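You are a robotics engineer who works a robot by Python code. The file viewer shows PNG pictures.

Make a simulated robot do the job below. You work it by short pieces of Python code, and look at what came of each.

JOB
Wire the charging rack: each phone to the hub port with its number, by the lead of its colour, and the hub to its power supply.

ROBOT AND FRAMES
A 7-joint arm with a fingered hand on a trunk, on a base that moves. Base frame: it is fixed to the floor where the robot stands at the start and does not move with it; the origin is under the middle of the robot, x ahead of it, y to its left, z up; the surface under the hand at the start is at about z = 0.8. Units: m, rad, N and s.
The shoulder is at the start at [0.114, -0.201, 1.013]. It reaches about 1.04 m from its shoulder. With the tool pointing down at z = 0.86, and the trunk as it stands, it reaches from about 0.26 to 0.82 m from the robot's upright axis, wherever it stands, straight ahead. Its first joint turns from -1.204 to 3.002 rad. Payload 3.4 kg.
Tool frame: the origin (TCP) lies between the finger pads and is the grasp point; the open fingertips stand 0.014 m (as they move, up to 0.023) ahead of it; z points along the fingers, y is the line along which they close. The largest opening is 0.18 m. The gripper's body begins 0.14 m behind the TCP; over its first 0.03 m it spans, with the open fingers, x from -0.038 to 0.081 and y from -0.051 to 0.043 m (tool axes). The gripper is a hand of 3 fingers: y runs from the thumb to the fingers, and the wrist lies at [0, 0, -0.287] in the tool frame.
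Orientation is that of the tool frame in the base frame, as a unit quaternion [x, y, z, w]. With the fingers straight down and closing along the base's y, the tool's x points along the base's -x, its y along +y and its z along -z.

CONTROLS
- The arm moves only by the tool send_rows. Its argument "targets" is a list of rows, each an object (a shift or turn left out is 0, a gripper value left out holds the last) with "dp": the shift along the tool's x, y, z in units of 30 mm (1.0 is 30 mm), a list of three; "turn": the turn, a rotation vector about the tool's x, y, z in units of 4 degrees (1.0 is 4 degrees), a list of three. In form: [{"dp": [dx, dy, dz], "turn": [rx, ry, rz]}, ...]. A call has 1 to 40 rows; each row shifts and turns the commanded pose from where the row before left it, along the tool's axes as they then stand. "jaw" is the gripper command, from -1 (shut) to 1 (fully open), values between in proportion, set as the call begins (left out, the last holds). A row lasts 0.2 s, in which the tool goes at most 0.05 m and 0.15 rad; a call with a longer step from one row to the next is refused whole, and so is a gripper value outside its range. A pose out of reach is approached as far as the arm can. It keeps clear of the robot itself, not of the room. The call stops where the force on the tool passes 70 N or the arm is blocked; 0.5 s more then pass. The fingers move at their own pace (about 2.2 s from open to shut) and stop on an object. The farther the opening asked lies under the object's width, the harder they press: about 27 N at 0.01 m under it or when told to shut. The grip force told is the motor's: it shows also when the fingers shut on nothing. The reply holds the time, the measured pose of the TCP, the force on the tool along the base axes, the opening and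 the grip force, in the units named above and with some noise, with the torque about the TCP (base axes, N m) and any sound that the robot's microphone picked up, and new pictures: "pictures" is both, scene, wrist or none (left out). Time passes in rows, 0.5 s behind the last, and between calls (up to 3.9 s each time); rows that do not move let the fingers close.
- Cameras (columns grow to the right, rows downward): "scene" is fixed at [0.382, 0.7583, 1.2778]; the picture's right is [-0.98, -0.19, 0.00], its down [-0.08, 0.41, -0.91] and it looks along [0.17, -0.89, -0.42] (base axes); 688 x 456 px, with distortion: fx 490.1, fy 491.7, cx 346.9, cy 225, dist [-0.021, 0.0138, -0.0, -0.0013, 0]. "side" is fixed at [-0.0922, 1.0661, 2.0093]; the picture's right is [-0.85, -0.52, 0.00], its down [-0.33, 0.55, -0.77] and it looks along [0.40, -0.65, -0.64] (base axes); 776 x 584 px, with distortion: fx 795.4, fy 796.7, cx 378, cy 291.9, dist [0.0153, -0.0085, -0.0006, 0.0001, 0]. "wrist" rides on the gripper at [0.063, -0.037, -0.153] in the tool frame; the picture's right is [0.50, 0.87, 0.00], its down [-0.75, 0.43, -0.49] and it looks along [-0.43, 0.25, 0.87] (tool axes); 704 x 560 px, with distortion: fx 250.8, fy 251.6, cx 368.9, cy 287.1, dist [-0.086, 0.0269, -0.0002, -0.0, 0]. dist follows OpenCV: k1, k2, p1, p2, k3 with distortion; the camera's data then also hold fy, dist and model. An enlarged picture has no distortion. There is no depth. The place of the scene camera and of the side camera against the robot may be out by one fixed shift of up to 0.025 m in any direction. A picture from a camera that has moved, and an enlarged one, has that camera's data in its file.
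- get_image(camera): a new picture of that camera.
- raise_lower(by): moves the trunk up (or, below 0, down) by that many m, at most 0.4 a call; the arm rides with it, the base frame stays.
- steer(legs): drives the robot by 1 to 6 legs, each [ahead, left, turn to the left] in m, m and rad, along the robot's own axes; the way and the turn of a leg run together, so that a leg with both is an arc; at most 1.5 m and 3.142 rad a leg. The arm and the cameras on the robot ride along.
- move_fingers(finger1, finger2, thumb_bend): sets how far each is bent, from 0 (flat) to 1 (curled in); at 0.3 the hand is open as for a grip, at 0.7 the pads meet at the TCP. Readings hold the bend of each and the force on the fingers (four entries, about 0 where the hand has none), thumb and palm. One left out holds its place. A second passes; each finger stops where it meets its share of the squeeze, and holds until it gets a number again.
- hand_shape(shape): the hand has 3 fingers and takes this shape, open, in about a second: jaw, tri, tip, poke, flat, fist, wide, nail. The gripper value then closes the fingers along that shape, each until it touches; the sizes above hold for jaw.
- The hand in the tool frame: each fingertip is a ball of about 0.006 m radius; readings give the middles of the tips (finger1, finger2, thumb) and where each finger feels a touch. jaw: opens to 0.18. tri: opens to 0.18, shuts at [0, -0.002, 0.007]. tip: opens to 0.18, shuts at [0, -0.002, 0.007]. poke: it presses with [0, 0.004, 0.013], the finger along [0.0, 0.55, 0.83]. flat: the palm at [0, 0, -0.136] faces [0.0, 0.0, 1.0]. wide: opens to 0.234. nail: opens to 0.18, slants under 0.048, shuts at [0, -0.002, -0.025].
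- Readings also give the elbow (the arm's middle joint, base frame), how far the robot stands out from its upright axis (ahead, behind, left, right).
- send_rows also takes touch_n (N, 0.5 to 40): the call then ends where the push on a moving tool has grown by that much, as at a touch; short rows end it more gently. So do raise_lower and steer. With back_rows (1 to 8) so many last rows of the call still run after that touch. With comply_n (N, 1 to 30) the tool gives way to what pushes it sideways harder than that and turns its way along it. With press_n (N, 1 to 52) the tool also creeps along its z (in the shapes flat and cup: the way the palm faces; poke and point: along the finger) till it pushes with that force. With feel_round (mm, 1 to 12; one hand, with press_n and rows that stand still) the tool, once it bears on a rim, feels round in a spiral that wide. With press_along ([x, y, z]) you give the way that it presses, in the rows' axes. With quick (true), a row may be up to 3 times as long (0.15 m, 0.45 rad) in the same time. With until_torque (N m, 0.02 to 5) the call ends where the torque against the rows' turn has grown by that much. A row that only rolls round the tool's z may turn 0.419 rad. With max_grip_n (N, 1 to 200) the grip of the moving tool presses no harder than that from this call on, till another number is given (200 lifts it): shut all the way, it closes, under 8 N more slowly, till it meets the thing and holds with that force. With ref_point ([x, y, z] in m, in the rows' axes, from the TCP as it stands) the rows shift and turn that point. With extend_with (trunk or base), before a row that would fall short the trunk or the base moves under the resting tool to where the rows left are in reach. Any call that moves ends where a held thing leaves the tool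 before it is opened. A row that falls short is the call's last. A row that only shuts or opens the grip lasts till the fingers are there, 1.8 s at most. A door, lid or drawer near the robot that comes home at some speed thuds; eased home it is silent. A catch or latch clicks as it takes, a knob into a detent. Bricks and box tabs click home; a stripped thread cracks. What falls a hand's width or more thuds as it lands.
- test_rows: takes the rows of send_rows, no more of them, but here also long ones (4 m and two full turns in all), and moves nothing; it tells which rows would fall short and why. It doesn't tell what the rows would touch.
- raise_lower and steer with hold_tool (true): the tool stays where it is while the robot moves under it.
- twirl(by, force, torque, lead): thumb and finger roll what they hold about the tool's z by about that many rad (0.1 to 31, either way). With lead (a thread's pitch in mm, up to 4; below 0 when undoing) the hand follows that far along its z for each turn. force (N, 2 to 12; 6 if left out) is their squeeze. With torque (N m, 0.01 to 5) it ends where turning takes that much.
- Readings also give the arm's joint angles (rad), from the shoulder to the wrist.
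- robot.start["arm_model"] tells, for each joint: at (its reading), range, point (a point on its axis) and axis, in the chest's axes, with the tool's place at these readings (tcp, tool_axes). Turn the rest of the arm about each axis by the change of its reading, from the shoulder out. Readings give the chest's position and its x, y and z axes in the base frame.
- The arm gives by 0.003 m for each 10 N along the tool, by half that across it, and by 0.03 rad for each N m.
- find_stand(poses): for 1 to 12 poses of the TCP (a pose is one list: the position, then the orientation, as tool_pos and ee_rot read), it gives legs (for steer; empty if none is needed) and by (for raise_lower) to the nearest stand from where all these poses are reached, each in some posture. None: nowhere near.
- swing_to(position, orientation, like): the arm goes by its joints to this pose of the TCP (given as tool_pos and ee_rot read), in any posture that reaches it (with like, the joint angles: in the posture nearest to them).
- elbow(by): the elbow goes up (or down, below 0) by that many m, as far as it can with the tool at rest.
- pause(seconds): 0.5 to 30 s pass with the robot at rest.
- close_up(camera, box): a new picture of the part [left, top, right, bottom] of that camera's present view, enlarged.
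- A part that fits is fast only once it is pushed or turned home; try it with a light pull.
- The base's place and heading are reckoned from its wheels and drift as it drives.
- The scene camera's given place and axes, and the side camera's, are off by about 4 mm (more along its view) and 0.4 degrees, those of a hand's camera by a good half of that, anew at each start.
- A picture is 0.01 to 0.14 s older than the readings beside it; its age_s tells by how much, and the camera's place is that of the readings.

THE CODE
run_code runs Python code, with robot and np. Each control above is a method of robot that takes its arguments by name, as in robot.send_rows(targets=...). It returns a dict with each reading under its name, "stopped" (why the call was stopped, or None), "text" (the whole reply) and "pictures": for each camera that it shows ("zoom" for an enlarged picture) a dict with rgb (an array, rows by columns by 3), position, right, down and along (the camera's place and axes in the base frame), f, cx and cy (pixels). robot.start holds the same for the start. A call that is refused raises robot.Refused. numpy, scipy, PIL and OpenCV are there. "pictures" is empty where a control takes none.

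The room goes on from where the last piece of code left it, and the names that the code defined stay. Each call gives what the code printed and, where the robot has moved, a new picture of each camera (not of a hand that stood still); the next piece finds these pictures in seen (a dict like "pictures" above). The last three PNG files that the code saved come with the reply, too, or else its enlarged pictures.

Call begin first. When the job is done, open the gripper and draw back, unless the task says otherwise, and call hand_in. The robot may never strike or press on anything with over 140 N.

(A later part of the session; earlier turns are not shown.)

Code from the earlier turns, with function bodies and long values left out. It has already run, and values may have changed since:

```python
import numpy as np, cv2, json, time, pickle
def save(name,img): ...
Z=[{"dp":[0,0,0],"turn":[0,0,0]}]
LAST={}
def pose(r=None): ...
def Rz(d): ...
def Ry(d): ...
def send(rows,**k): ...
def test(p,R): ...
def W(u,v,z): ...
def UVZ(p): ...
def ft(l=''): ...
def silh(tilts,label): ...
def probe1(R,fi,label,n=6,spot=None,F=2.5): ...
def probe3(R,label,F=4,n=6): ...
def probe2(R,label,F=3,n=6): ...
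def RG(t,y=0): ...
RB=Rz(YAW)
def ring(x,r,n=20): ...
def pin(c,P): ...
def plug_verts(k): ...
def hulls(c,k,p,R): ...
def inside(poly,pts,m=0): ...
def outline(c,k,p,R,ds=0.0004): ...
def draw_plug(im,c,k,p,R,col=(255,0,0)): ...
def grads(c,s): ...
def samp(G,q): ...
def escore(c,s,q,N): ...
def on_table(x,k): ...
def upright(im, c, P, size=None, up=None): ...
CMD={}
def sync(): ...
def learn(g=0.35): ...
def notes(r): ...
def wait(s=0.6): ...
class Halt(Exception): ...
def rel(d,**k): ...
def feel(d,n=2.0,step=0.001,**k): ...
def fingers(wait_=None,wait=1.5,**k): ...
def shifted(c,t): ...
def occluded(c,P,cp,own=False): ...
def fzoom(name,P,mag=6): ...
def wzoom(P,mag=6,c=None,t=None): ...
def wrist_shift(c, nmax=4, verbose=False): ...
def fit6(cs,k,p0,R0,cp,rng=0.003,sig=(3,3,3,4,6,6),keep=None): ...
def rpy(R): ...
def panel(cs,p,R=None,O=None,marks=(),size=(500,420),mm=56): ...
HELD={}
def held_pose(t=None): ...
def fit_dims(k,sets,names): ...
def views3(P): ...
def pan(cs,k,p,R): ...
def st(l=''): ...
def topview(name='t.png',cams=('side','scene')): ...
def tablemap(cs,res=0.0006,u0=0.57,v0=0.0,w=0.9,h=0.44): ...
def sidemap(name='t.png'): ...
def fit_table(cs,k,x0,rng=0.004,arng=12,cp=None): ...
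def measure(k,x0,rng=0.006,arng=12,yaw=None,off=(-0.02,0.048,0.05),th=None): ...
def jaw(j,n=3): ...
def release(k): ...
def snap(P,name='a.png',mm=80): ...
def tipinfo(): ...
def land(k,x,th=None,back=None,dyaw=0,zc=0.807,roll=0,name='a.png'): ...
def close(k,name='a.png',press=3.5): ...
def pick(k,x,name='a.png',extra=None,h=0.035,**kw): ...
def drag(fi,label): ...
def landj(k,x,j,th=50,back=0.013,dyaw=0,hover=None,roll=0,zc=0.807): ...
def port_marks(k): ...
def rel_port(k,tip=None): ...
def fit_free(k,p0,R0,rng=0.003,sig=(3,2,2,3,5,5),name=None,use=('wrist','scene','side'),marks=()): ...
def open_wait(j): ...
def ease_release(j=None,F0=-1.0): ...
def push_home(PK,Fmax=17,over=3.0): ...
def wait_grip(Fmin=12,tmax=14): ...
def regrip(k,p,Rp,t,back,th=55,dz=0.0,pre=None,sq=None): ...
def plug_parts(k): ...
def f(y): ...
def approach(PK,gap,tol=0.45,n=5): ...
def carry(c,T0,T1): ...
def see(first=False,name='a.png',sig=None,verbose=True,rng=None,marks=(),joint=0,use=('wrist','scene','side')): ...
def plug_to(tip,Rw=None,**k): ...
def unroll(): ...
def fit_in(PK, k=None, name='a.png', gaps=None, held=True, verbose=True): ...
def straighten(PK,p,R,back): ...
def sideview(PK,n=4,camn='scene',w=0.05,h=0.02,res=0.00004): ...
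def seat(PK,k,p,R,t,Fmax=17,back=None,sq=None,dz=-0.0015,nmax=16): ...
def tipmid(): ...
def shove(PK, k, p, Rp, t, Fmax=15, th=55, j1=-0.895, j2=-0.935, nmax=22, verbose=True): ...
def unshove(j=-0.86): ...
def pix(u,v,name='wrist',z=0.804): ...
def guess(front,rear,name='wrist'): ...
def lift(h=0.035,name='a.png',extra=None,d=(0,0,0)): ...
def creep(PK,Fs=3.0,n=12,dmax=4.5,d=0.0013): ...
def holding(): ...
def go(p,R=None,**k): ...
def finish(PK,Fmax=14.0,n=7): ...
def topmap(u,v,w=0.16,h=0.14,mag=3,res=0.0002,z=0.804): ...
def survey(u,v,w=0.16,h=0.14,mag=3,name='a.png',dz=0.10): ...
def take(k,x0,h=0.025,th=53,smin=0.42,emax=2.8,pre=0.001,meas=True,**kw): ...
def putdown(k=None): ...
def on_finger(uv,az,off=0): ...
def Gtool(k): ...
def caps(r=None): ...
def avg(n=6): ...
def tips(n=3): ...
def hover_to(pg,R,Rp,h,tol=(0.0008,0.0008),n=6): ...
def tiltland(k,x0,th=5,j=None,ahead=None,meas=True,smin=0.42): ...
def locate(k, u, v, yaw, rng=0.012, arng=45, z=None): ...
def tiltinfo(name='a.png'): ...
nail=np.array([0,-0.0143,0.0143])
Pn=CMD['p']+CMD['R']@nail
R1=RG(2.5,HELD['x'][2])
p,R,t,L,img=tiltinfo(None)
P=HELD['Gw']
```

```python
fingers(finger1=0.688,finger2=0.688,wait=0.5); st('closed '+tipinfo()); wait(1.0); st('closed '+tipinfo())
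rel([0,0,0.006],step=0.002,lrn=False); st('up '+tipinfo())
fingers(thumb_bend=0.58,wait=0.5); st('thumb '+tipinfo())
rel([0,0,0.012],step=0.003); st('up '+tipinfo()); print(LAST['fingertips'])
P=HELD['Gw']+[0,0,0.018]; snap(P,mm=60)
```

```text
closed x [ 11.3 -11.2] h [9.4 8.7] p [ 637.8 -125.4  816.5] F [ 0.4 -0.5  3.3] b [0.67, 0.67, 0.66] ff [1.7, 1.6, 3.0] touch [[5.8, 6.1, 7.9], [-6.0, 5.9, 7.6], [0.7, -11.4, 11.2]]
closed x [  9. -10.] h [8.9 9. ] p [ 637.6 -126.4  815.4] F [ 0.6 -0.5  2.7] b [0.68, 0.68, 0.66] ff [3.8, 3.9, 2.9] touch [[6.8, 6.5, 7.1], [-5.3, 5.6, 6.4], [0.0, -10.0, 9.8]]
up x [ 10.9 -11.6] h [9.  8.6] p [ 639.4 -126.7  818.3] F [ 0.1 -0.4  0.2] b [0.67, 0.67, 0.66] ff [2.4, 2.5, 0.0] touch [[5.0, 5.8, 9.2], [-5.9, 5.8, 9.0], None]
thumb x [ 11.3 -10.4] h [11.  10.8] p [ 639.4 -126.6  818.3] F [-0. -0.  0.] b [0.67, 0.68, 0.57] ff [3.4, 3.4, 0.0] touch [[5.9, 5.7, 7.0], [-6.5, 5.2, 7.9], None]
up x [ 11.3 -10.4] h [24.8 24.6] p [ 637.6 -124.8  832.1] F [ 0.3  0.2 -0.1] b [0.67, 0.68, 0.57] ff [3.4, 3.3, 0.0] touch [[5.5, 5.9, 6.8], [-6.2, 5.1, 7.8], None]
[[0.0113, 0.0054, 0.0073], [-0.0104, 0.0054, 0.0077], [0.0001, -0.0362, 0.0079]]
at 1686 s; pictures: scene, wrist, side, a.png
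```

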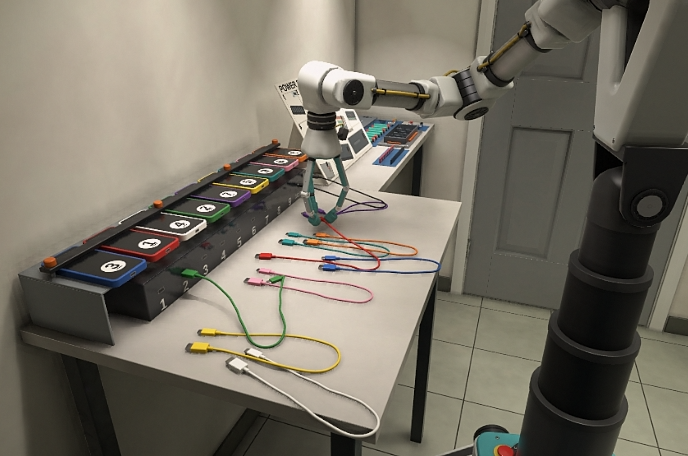

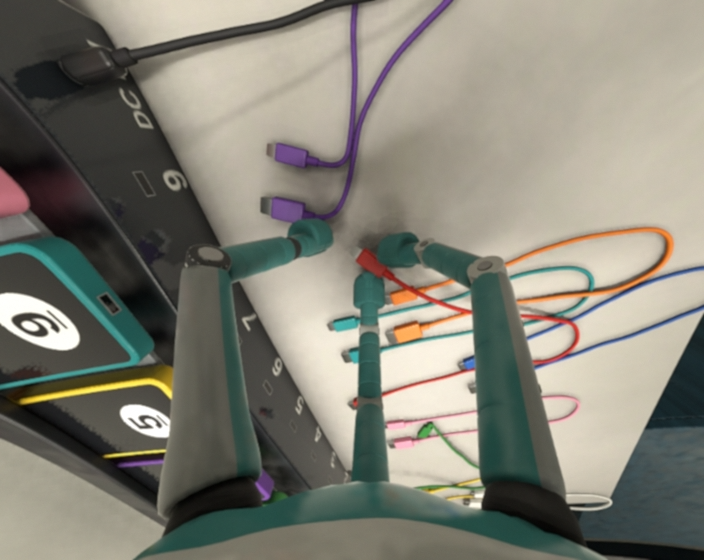

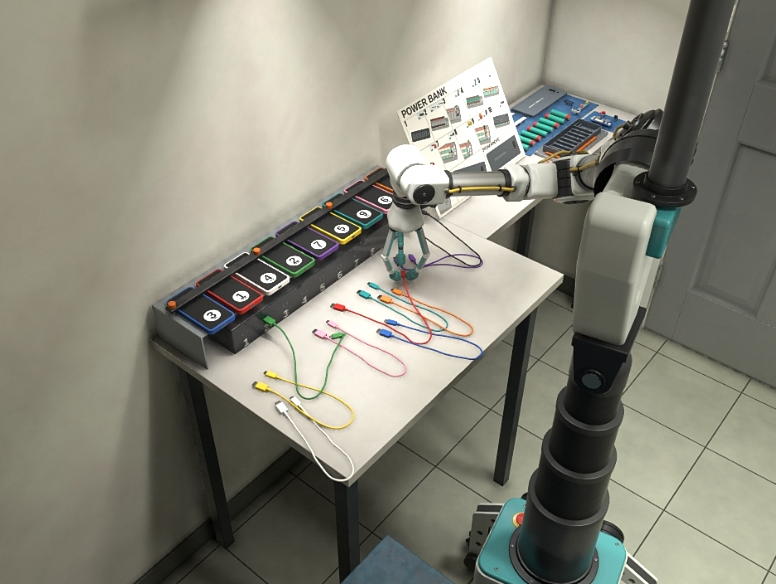

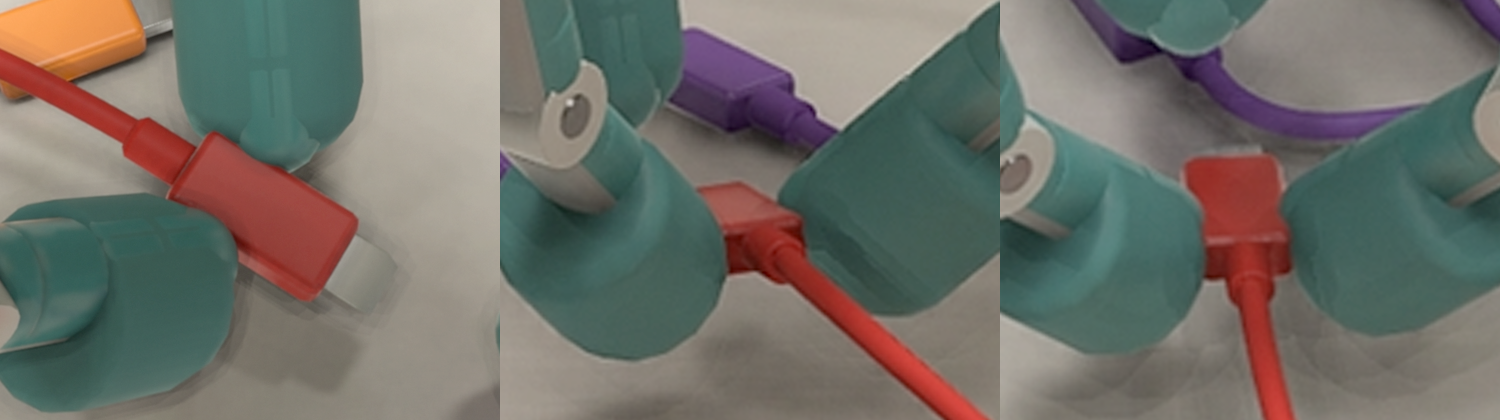

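```python
pt,Rt=pose(); Rw=HELD['Rp']@Ry(16); G=np.mean(np.array(LAST['fingertips'])[:2],0)
HELD.update(R=Rt.T@Rw,G=G); HELD['p']=G+HELD['R']@[0.016,0,-0.002]
p,R,tip=see(True,None,rng=0.003,sig=(3,2,2,3,8,5)); i1=HELD['img']; print('grip',np.round(HELD['R'].T@(G-HELD['p'])*1000,1))
for b in (0.695,0.703):
    fingers(finger1=b,finger2=b,wait=1.0); st(f'{b} '+tipinfo())
p,R,tip=see(False,None); G=np.mean(tips(3)[:2],0); print('grip',np.round(HELD['R'].T@(G-HELD['p'])*1000,1))
save('a.png',np.vstack([i1,HELD['img']]))
```

```text
t [ 1.4 -2.1  0.3] 3 tip [ 650.43 -135.66  817.08] rpy [ -3.5  11.9 -46.9] slip [-2.1  2.3 -0.2] [0.44, 0.58, 0.57]
grip [-13.7  -3.3   3.3]
0.695 x [11.1 -8.8] h [24.3 24.4] p [ 637.5 -124.7  832.1] F [-0.2  0.1 -0.3] b [0.68, 0.68, 0.57] ff [8.0, 7.9, 0.1] touch [[6.8, 3.8, 8.9], [-4.7, 3.9, 7.8], None]
0.703 x [-4.5  8. ] h [27.  30.8] p [ 637.5 -124.7  832.1] F [ 0.3 -0.1 -0.2] b [0.72, 0.75, 0.57] ff [3.9, 2.0, 0.0] touch [[1.3, 5.9, 3.4], [3.8, 1.1, 3.8], None]
  t [ 1.3 -2.1  0.3] 3 tip [ 648.84 -133.15  818.09] rpy [ -5.2   8.8 -52.3] slip [-3.   0.9  0.3] [0.36, 0.2, 0.25]
grip [-6.1 -6.5  8.4]
at 1692 s; pictures: scene, wrist, side, a.png
```

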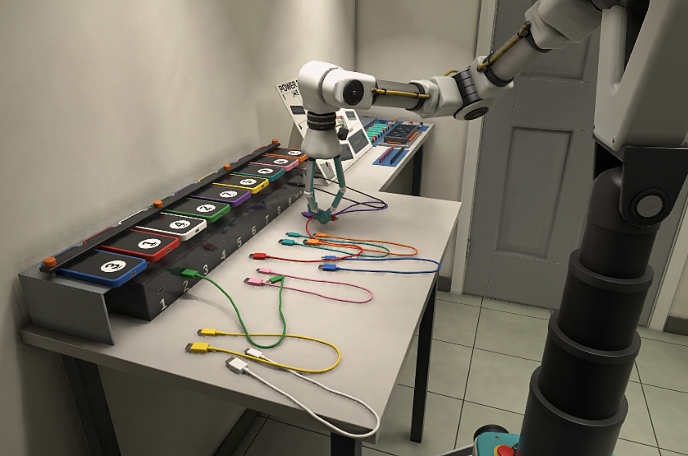

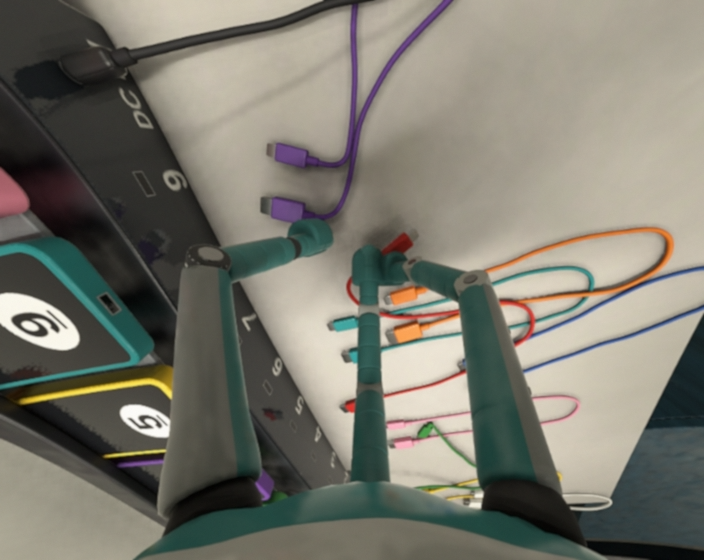

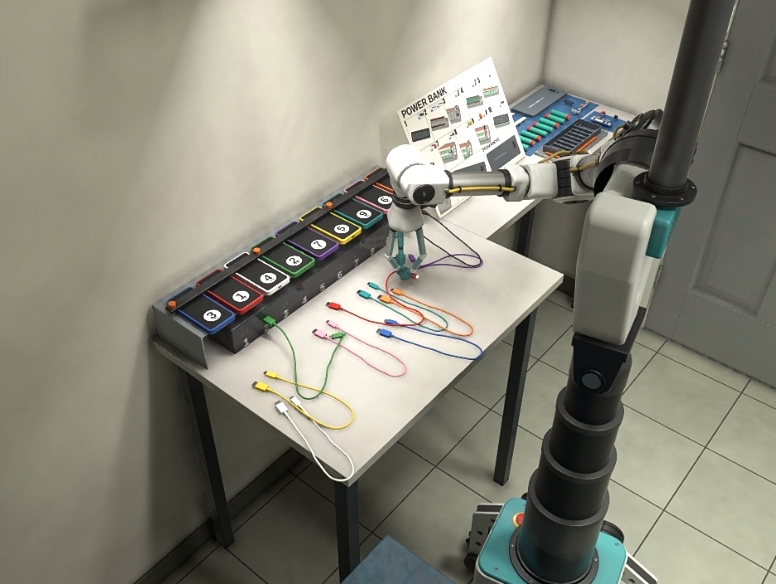

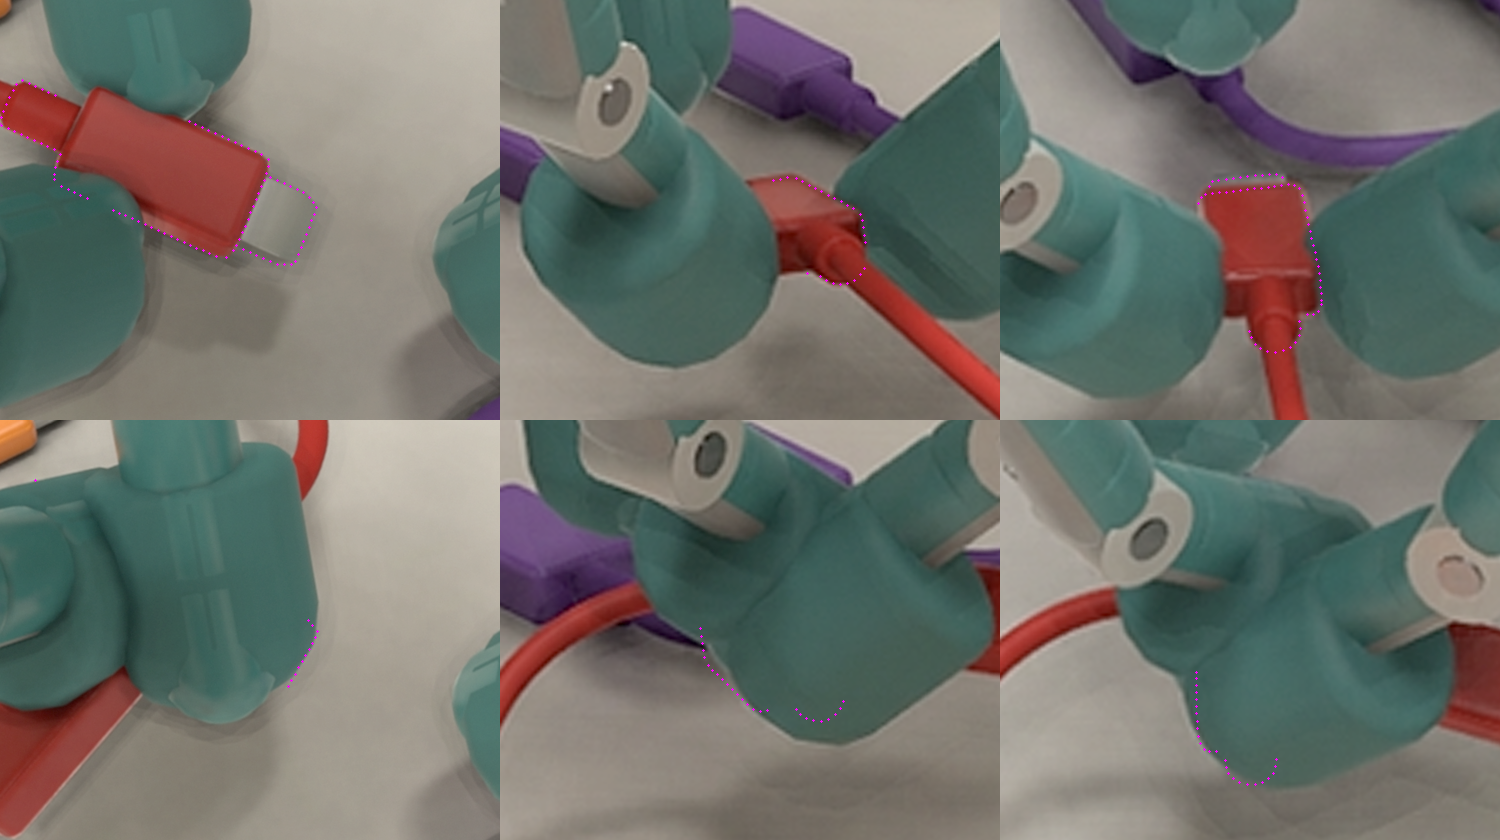

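```python
HELD.clear(); sync()
feel([0,0,-0.018],1.5,soft=True); st(tipinfo())
rel([0,0,0.002],lrn=False,soft=True)
jaw(-0.66,4); wait(1.0); st(tipinfo())
rel([0,0,0.012],step=0.003,soft=True); rel([0,0,0.03],soft=True)
go(W(0.61,-0.05,0.89),RG(15,-20),w=0.8)
save('a.png',topmap(0.625,-0.125,0.14,0.12))
```

```text
x [-4.5  8. ] h [10.8 14.6] p [ 637.7 -126.4  815.9] F [0.  0.  0.3] b [0.72, 0.75, 0.57] ff [4.1, 2.3, 0.0] touch [[1.9, 6.3, 3.4], [3.1, 0.8, 3.6], None]
x [ 19.1 -18.6] h [10.   9.5] p [ 638.5 -124.8  817.3] F [-0.2  0.3 -0. ] b [0.63, 0.63, 0.63] ff [0.0, 0.1, 0.1] touch []
at 1707 s; pictures: scene, wrist, side, a.png
```

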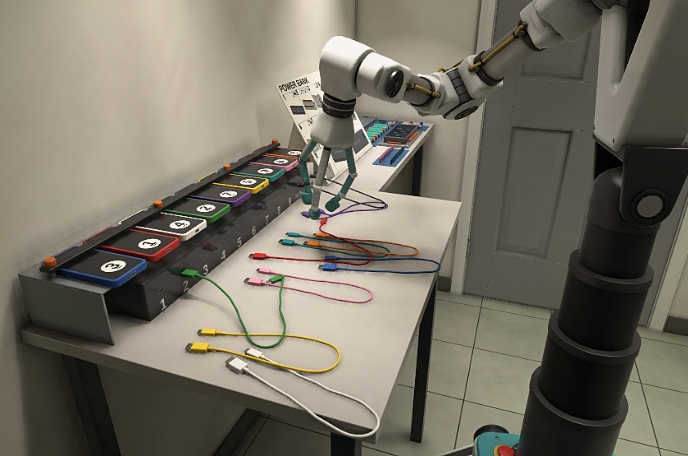

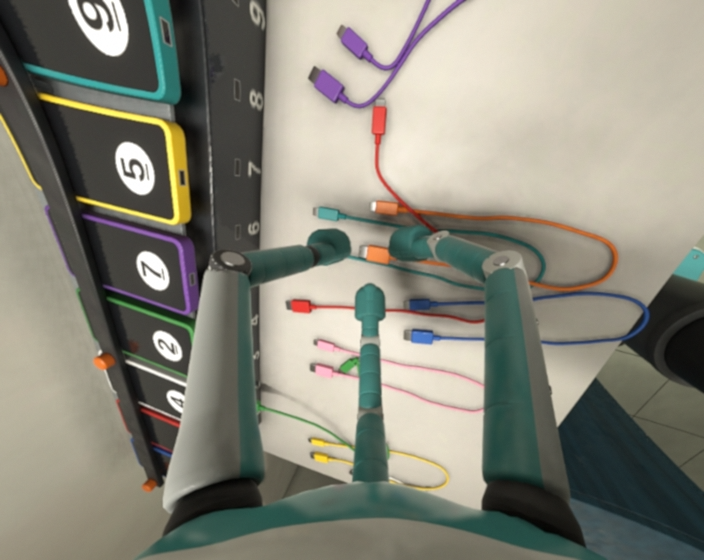

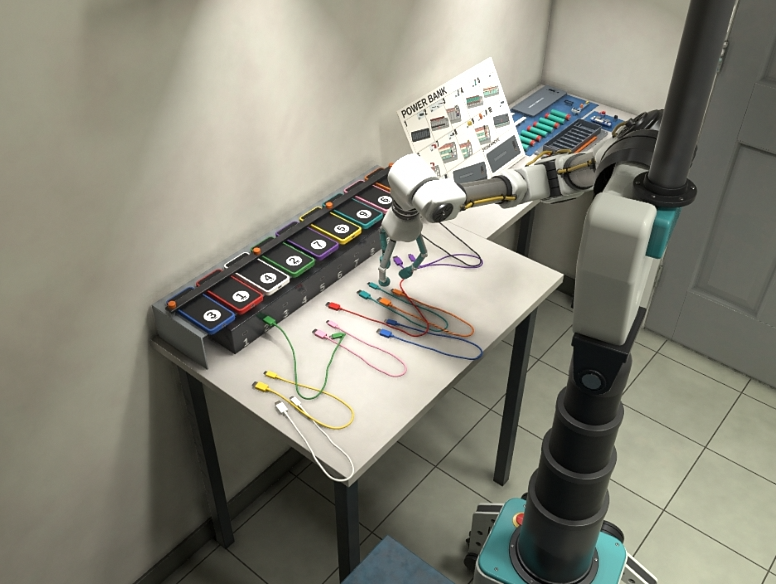

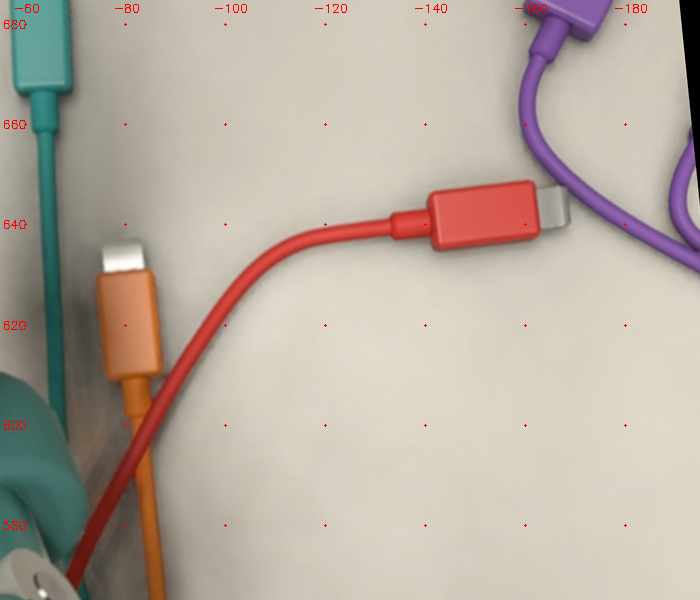

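```python
src='''
def press(n=3.0,rows=5):
    r=send(Z*rows,press_n=n); notes(r); wait(0.5); sync(); return r
def tiltgrip(b=0.688):
    k=HELD['k']
    fingers(finger1=b,finger2=b,wait=0.5); st('  closed '+tipinfo()); wait(1.0); st('  closed '+tipinfo())
def tiltlift(h=0.02,tb=0.58,name='a.png',extra=None):
    k=HELD['k']
    rel([0,0,0.006],step=0.002,lrn=False); st('  up '+tipinfo())
    if not holding(): snap(HELD['Gw'],name,60); raise Halt('not holding')
    fingers(thumb_bend=tb,wait=0.5)
    rel([0,0,h-0.006],step=0.003); st('  up '+tipinfo())
    if not holding(): snap(HELD['Gw'],name,60); raise Halt('not holding')
    pt,Rt=pose(); Rw=HELD['Rp']@Ry(11); G=np.mean(tips(2)[:2],0)
    HELD.update(R=Rt.T@Rw,G=G); HELD['p']=G+HELD['R']@[0.0155,0,-0.0025]
    out=see(True,None,rng=0.003,sig=(3,2,2,3,8,5)); print('  grip',np.round(HELD['R'].T@(G-HELD['p'])*1000,1))
    save(name,HELD['img'] if extra is None else np.vstack([extra,HELD['img']]))
    return out
'''
exec(src); open('/workdir/lib34.py','w').write(src)
x,s=locate('C',0.643,-0.1622,-84,0.003,6)
for P in (W(0.69,-0.15,0.87),W(0.642,-0.15,0.815)): print(test(P,RG(3,-84)).split('\n')[0][:200])
go(W(0.63,-0.12,0.89),RG(5,-60))
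e=tiltland('C',x,th=3.5,j=-0.825,ahead=0.0042)
press(3.0); st('pressed '+tipinfo())
p,R,t,L,img=tiltinfo(); st(tipinfo())
```

```text
locate C [ 643.1 -162.6  -84. ] 0.61
every row is in reach
every row is in reach
fit C [ 644.2 -163.5  -83. ] 0.64
  refit [ 0.3  0.1 -0.3] 0.61
  landed [ 0.1 -1.3 -0.1] x [ 13.1 -13.1] h [9.6 8.5]
  touch p [ 641.8 -152.7  815.8] F [ 0.2 -0.8  0.9] b [0.66, 0.66, 0.67] ff [0.0, 0.1, 1.0] touch [None, None, [-0.7, -13.3, 12.8]]
pressed x [ 13.1 -13.1] h [9.8 8.7] p [ 643.2 -154.4  816. ] F [-0.1 -0.8  2.6] b [0.66, 0.66, 0.67] ff [0.1, 0.6, 2.6] touch [None, [-10.8, 9.8, 14.7], [-0.2, -12.2, 11.3]]
  tilt [  0.6  11.1 -84.3] [0.48, 0.56, 0.58] tips in plug frame [[-12.9, -13.6, 5.5], [-14.6, 11.8, 3.8], [6.8, 0.1, 8.8]]
x [ 13.1 -12.4] h [9.7 8.7] p [ 643.2 -154.4  815.9] F [ 0.1 -0.8  3.3] b [0.66, 0.66, 0.67] ff [0.3, 0.1, 2.8] touch [None, None, [0.5, -12.3, 10.3]]
at 1729 s; pictures: scene, wrist, side, a.png
```

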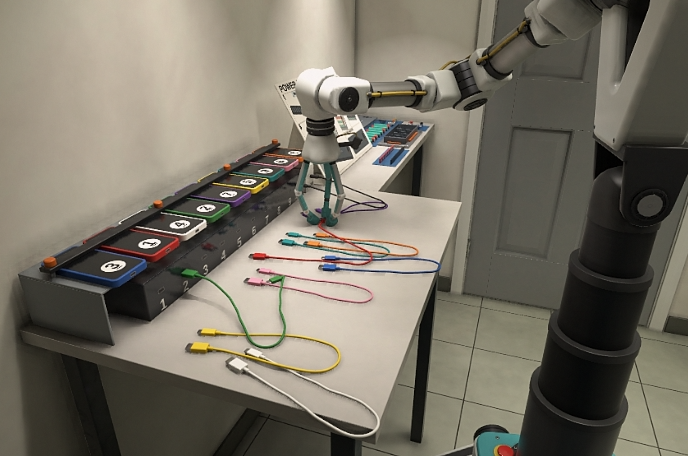

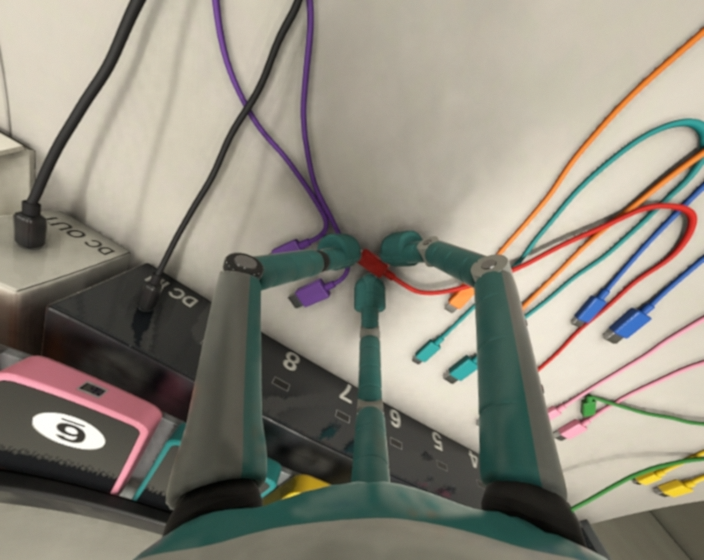

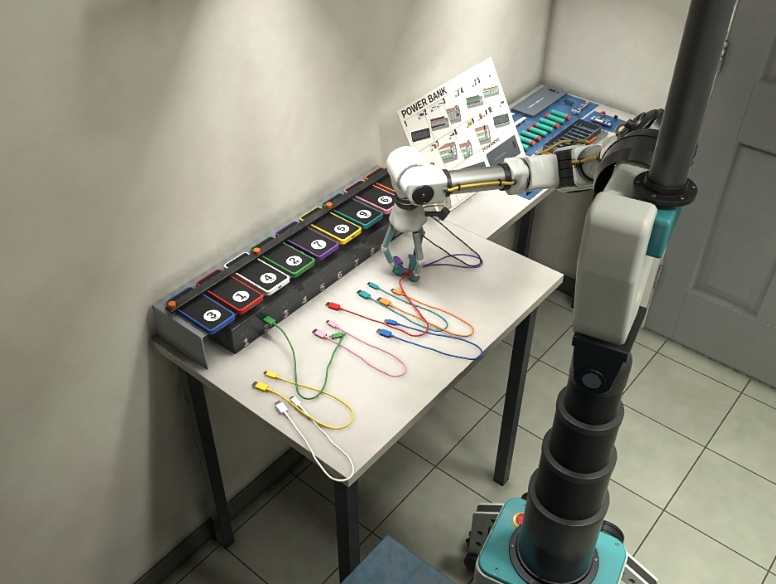

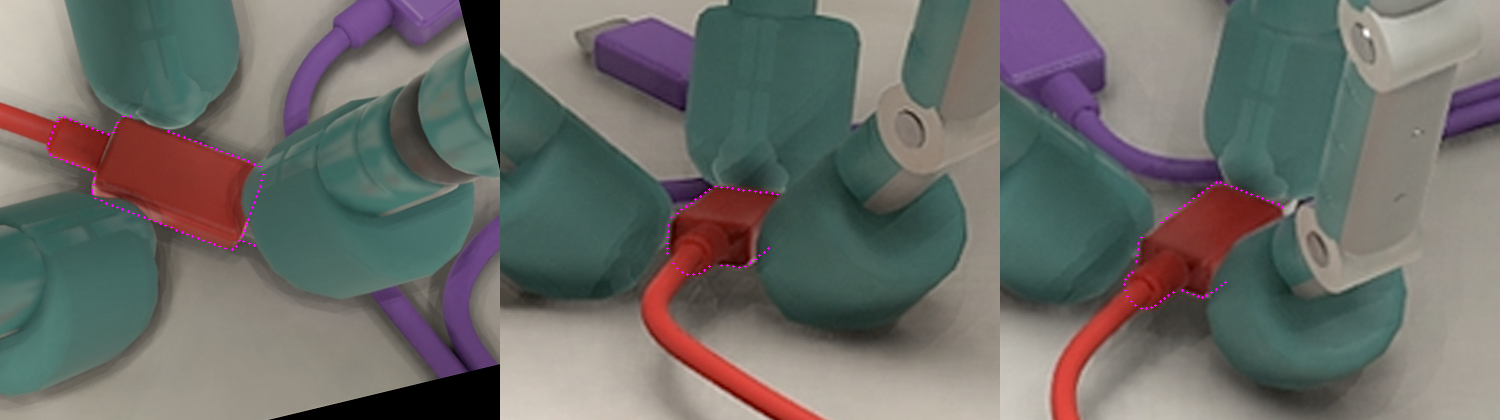

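```python
tiltgrip(0.686)
out=tiltlift(0.025)
```

```text
closed x [ 10.  -10.4] h [8.2 9.2] p [ 642.3 -153.4  815.2] F [-0.   0.1  3. ] b [0.68, 0.68, 0.65] ff [5.6, 5.8, 2.0] touch [[6.4, 4.7, 7.0], [-5.6, 6.0, 7.3], [-0.4, -13.8, 11.2]]
  closed x [ 10.  -10.4] h [8.2 9.2] p [ 642.3 -153.4  815.2] F [-0.2  0.3  2.7] b [0.68, 0.68, 0.65] ff [5.6, 5.8, 2.0] touch [[6.2, 5.7, 6.7], [-6.4, 6.6, 7.8], [-1.3, -14.0, 12.5]]
  up x [  9.8 -11.4] h [13.7 14.1] p [ 641.7 -152.4  821.2] F [-0.1 -0.  -0. ] b [0.68, 0.67, 0.66] ff [3.7, 3.5, 0.3] touch [[5.9, 5.4, 8.4], [-6.9, 5.7, 7.1], None]
  up x [ 11.5 -10.2] h [31.  31.1] p [ 643.8 -153.2  838.9] F [-0.   0.  -0.1] b [0.67, 0.68, 0.57] ff [3.8, 3.8, 0.1] touch [[6.6, 5.4, 7.9], [-4.7, 5.3, 7.1], None]
  t [ 0.8 -0.1  0.5] 3 tip [ 648.72 -168.66  823.27] rpy [  0.8   8.6 -80.6] slip [-1.2  2.6 -1.8] [0.52, 0.32, 0.43]
  grip [-14.2  -2.    4.9]
at 1738 s; pictures: scene, wrist, side, a.png
```

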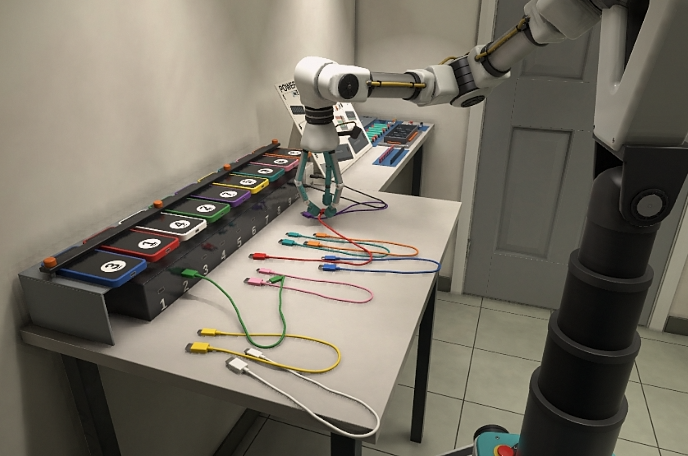

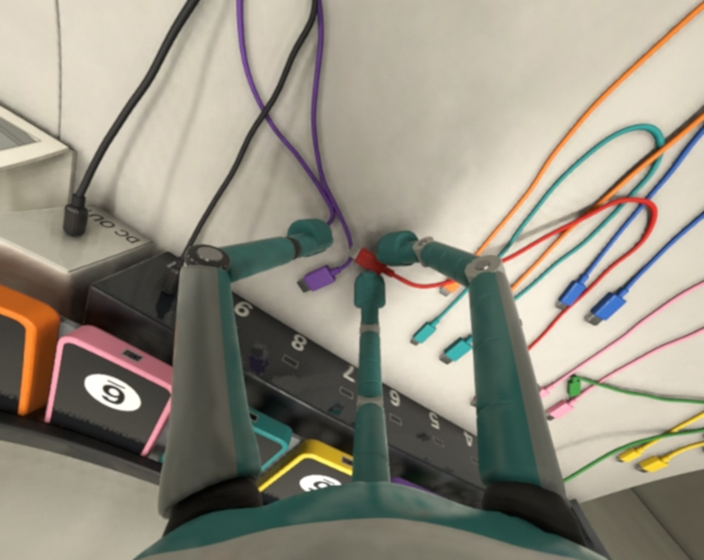

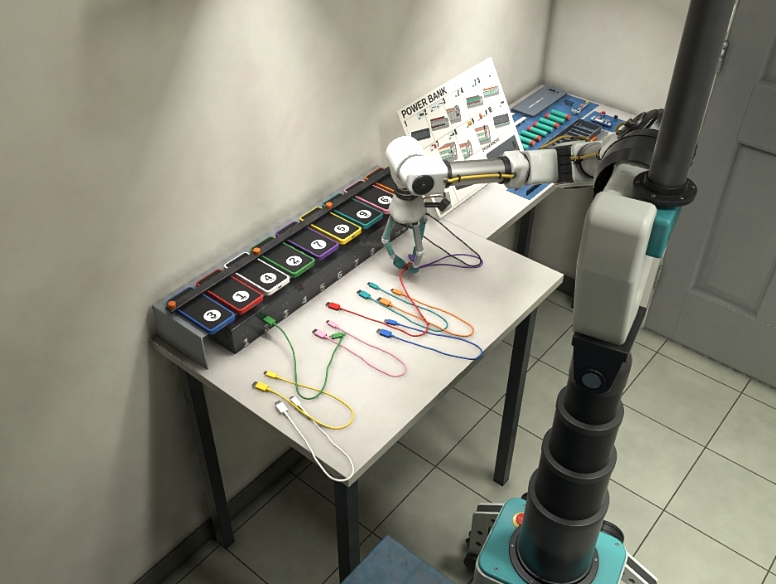

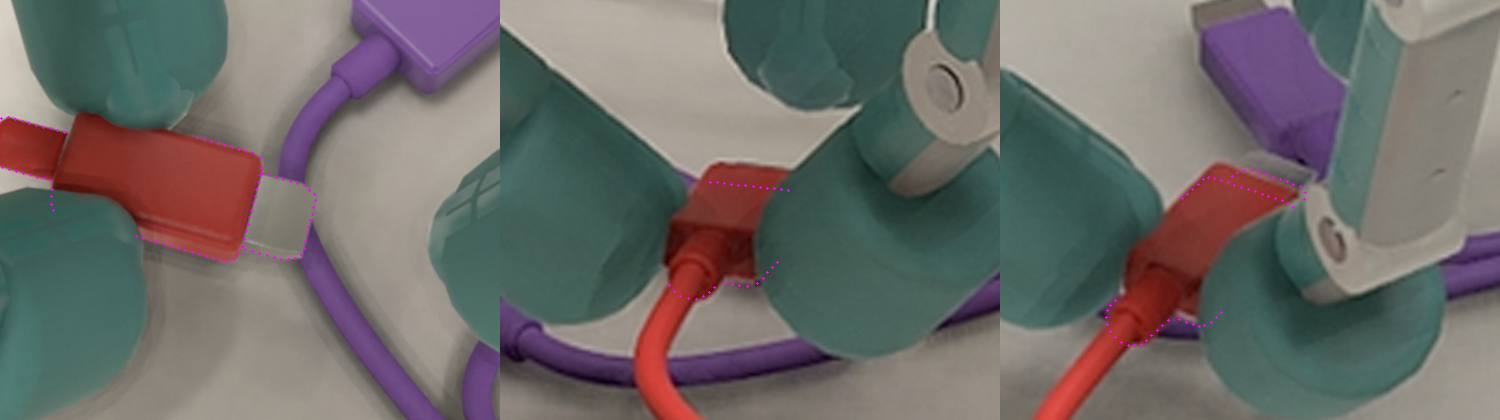

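```python
G=np.array([0,0.0054,0.0074])
def gp(P,R): return P-R@G
go(gp(W(0.605,-0.165,0.828),RG(3,-25)),RG(3,-25),step=0.006,astep=0.06); st(tipinfo())
go(gp(W(0.605,-0.165,0.8092),RG(3,-25)),RG(3,-25),step=0.003,touch_n=1.5); st(tipinfo())
for th in (20,38,55):
    go(gp(W(0.605,-0.165,0.8092),RG(th,-25)),RG(th,-25),step=0.003,astep=0.05); st(f'{th} '+tipinfo())
pt,Rt=pose(); Rw=RB@Rz(-25)@Ry(-12); HELD['R']=Rt.T@Rw; HELD['p']=G+HELD['R']@[0.0145,0,-0.0026]
p,R,tip=see(True,rng=0.003,sig=(3,2,2,3,10,5)); print('grip',np.round(HELD['R'].T@(G-HELD['p'])*1000,1))
```

```text
x [ 11.1 -10.2] h [26.6 26.3] p [ 608.5 -166.9  834. ] F [ 0.1 -0.1 -0.1] b [0.67, 0.68, 0.57] ff [3.8, 3.8, 0.1] touch [[7.9, 4.9, 8.5], [-4.7, 4.4, 8.2], None]
x [ 11.1 -10.2] h [9.8 9.5] p [ 609.1 -165.8  817.2] F [-0.2 -0.3 -0. ] b [0.67, 0.68, 0.57] ff [3.8, 3.8, 0.1] touch [[6.9, 5.7, 8.1], [-4.6, 5.1, 7.5], None]
20 x [ 10.2 -10.8] h [9.7 8.1] p [ 608.  -165.5  816.7] F [ 0.1 -0.3 -0.2] b [0.68, 0.67, 0.57] ff [3.6, 3.5, 0.0] touch [[5.2, 6.0, 7.1], [-7.8, 6.8, 6.4], None]
38 x [ 10.2 -10.8] h [11.5  9.5] p [ 603.7 -163.6  818.9] F [-0.1 -0.3  0.2] b [0.68, 0.67, 0.57] ff [3.7, 3.6, 0.0] touch [[4.7, 5.8, 7.0], [-7.4, 7.8, 6.9], None]
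55 x [ 10.2 -10.8] h [11.6  9.5] p [ 602.3 -162.1  818.8] F [0.2 0.4 0.7] b [0.68, 0.67, 0.57] ff [3.6, 3.4, 0.0] touch [[5.0, 5.7, 6.2], [-6.7, 7.2, 7.4], None]
  t [1.  0.2 1.1] 4 tip [ 627.24 -169.62  814.56] rpy [ -5.  -17.8 -20.4] slip [1.4 2.4 0.6] [0.57, 0.7, 0.61]
grip [-15.5  -1.6   3.5]
at 1752 s; pictures: scene, wrist, side, a.png
```

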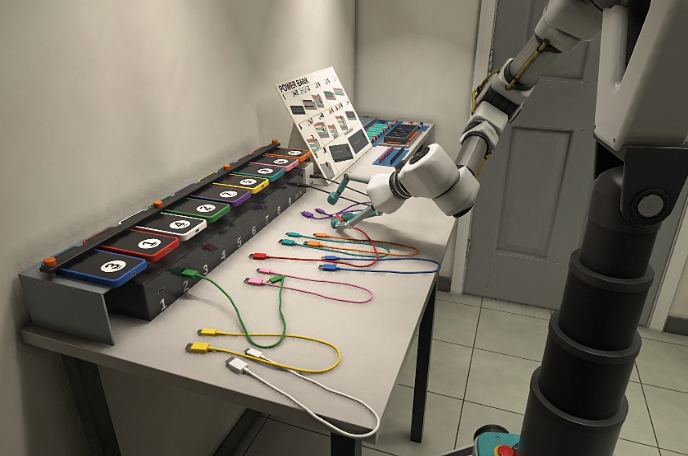

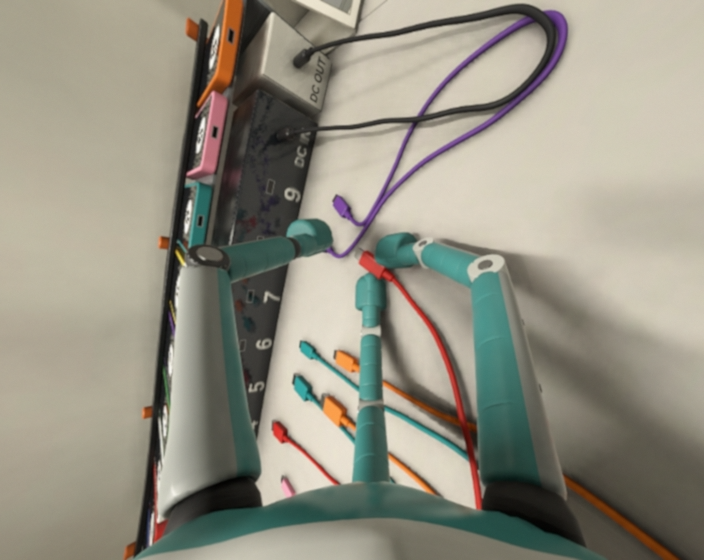

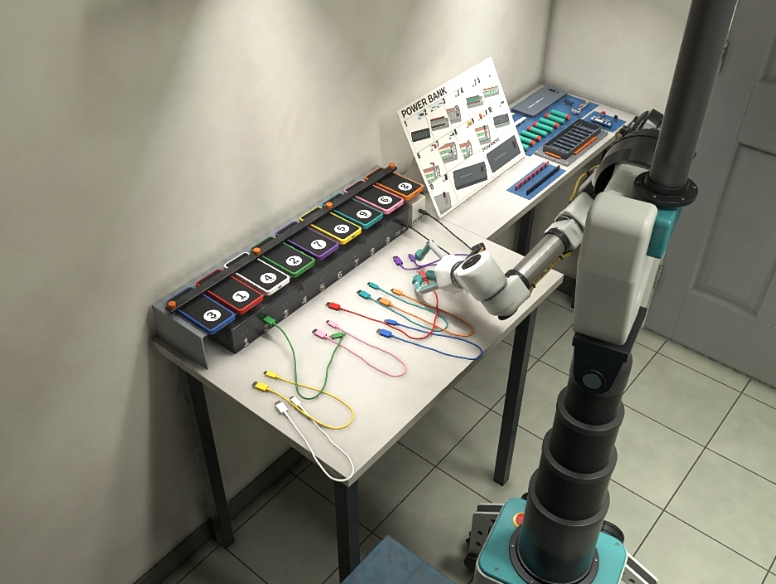

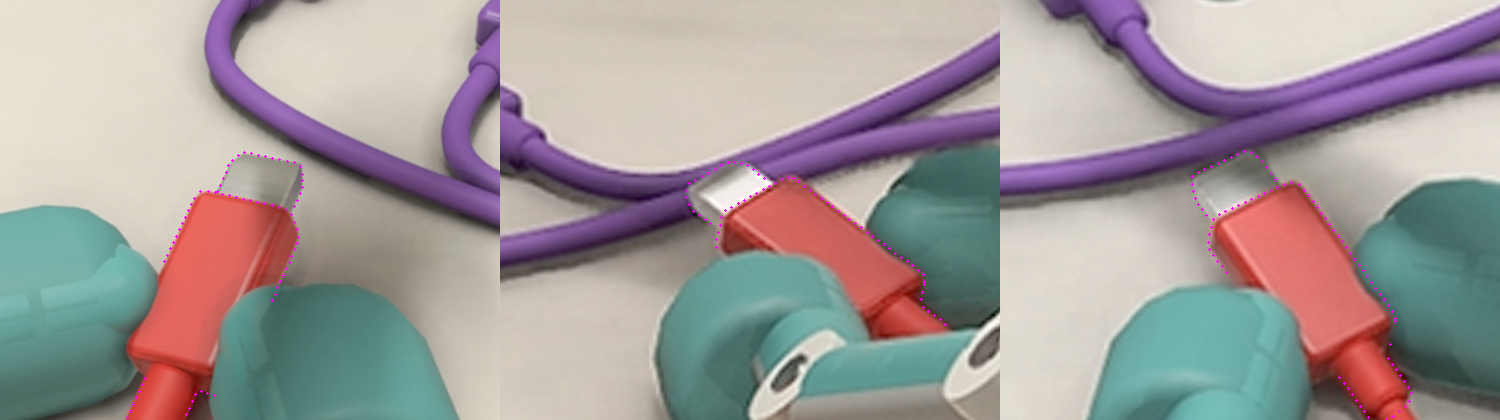

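```python
jaw(-0.895,4); st(tipinfo())
for i in range(4):
    wait(1.0); st(tipinfo())
if holding():
    rel([0,0,0.015],step=0.003); st(tipinfo()); print(LAST['fingertips'])
    p,R,tip=see(True,rng=0.0024,sig=(3,2,2,3,12,5)); G=np.mean(tips(2)[:2],0); print('grip',np.round(HELD['R'].T@(G-HELD['p'])*1000,1))
else: snap(W(0.61,-0.165,0.808))
```

```text
x [ 8.8 -9. ] h [11.3 10.4] p [ 602.1 -162.2  818.5] F [ 0.   0.1 -0. ] b [0.68, 0.68, 0.68] ff [0.0, 0.0, 0.0] touch []
x [ 8.8 -9. ] h [11.3 10.4] p [ 602.1 -162.2  818.5] F [-0.   0.1  0. ] b [0.68, 0.68, 0.68] ff [0.0, 0.0, 0.0] touch []
x [ 8.8 -9. ] h [11.3 10.4] p [ 602.1 -162.2  818.5] F [ 0.2  0.2 -0.2] b [0.68, 0.68, 0.68] ff [0.0, 0.0, 0.0] touch []
x [ 8.8 -9. ] h [11.3 10.4] p [ 602.1 -162.2  818.5] F [-0.1  0.2 -0.3] b [0.68, 0.68, 0.68] ff [0.0, 0.0, 0.0] touch []
x [ 8.8 -9. ] h [11.3 10.4] p [ 602.1 -162.2  818.5] F [ 0.2 -0.1  0. ] b [0.68, 0.68, 0.68] ff [0.0, 0.0, 0.0] touch []
at 1759 s; pictures: scene, wrist, side, a.png
```

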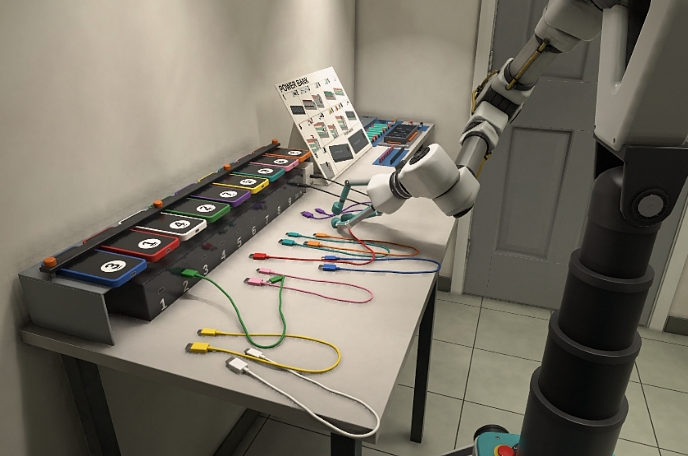

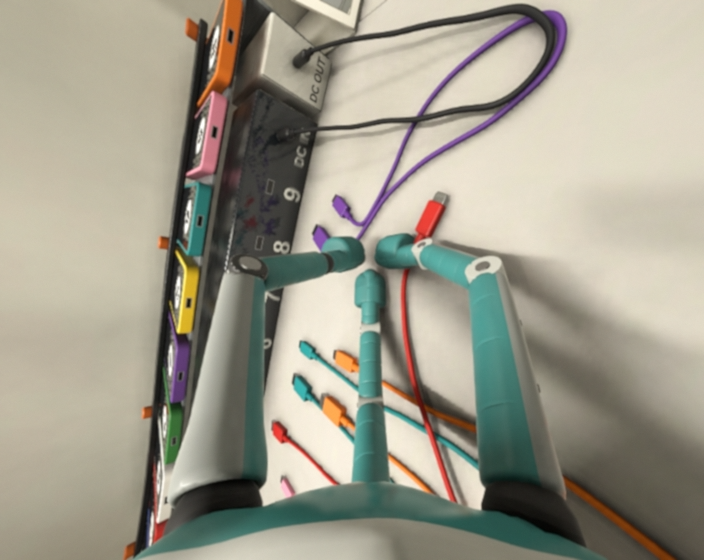

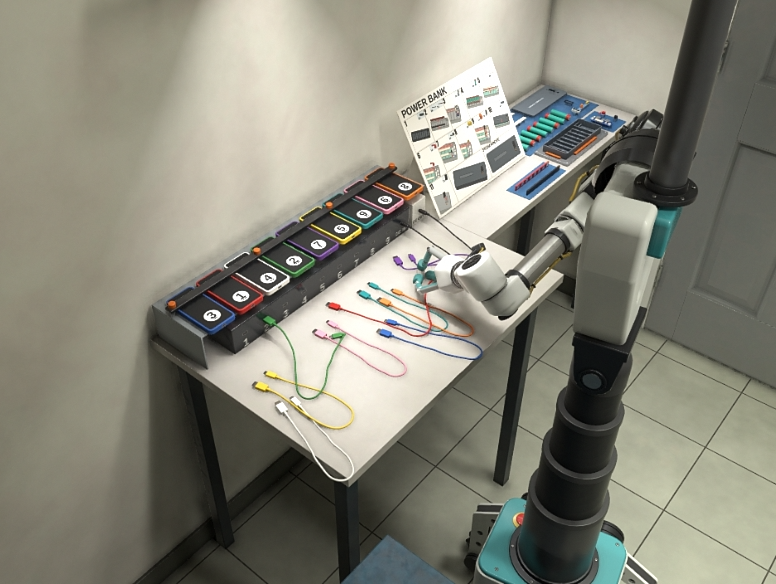

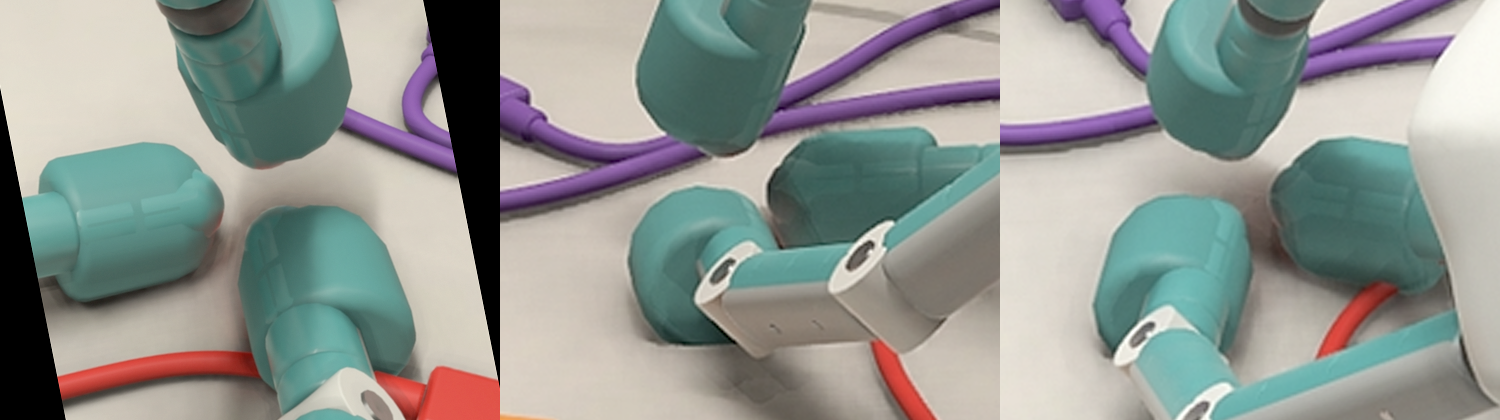

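```python
HELD.clear(); sync(); rel([0,0,0.012],step=0.003,soft=True); rel([0,0,0.04],soft=True); jaw(-0.825)
go(W(0.60,-0.11,0.89),RG(12,-30),w=0.8)
x,s=locate('C',0.59,-0.195,-90,0.015,30)
save('a.png',topmap(0.60,-0.175,0.14,0.12))
```

```text
locate C [ 574.4 -206.6 -101.4] 0.41
at 1767 s; pictures: scene, wrist, side, a.png
```

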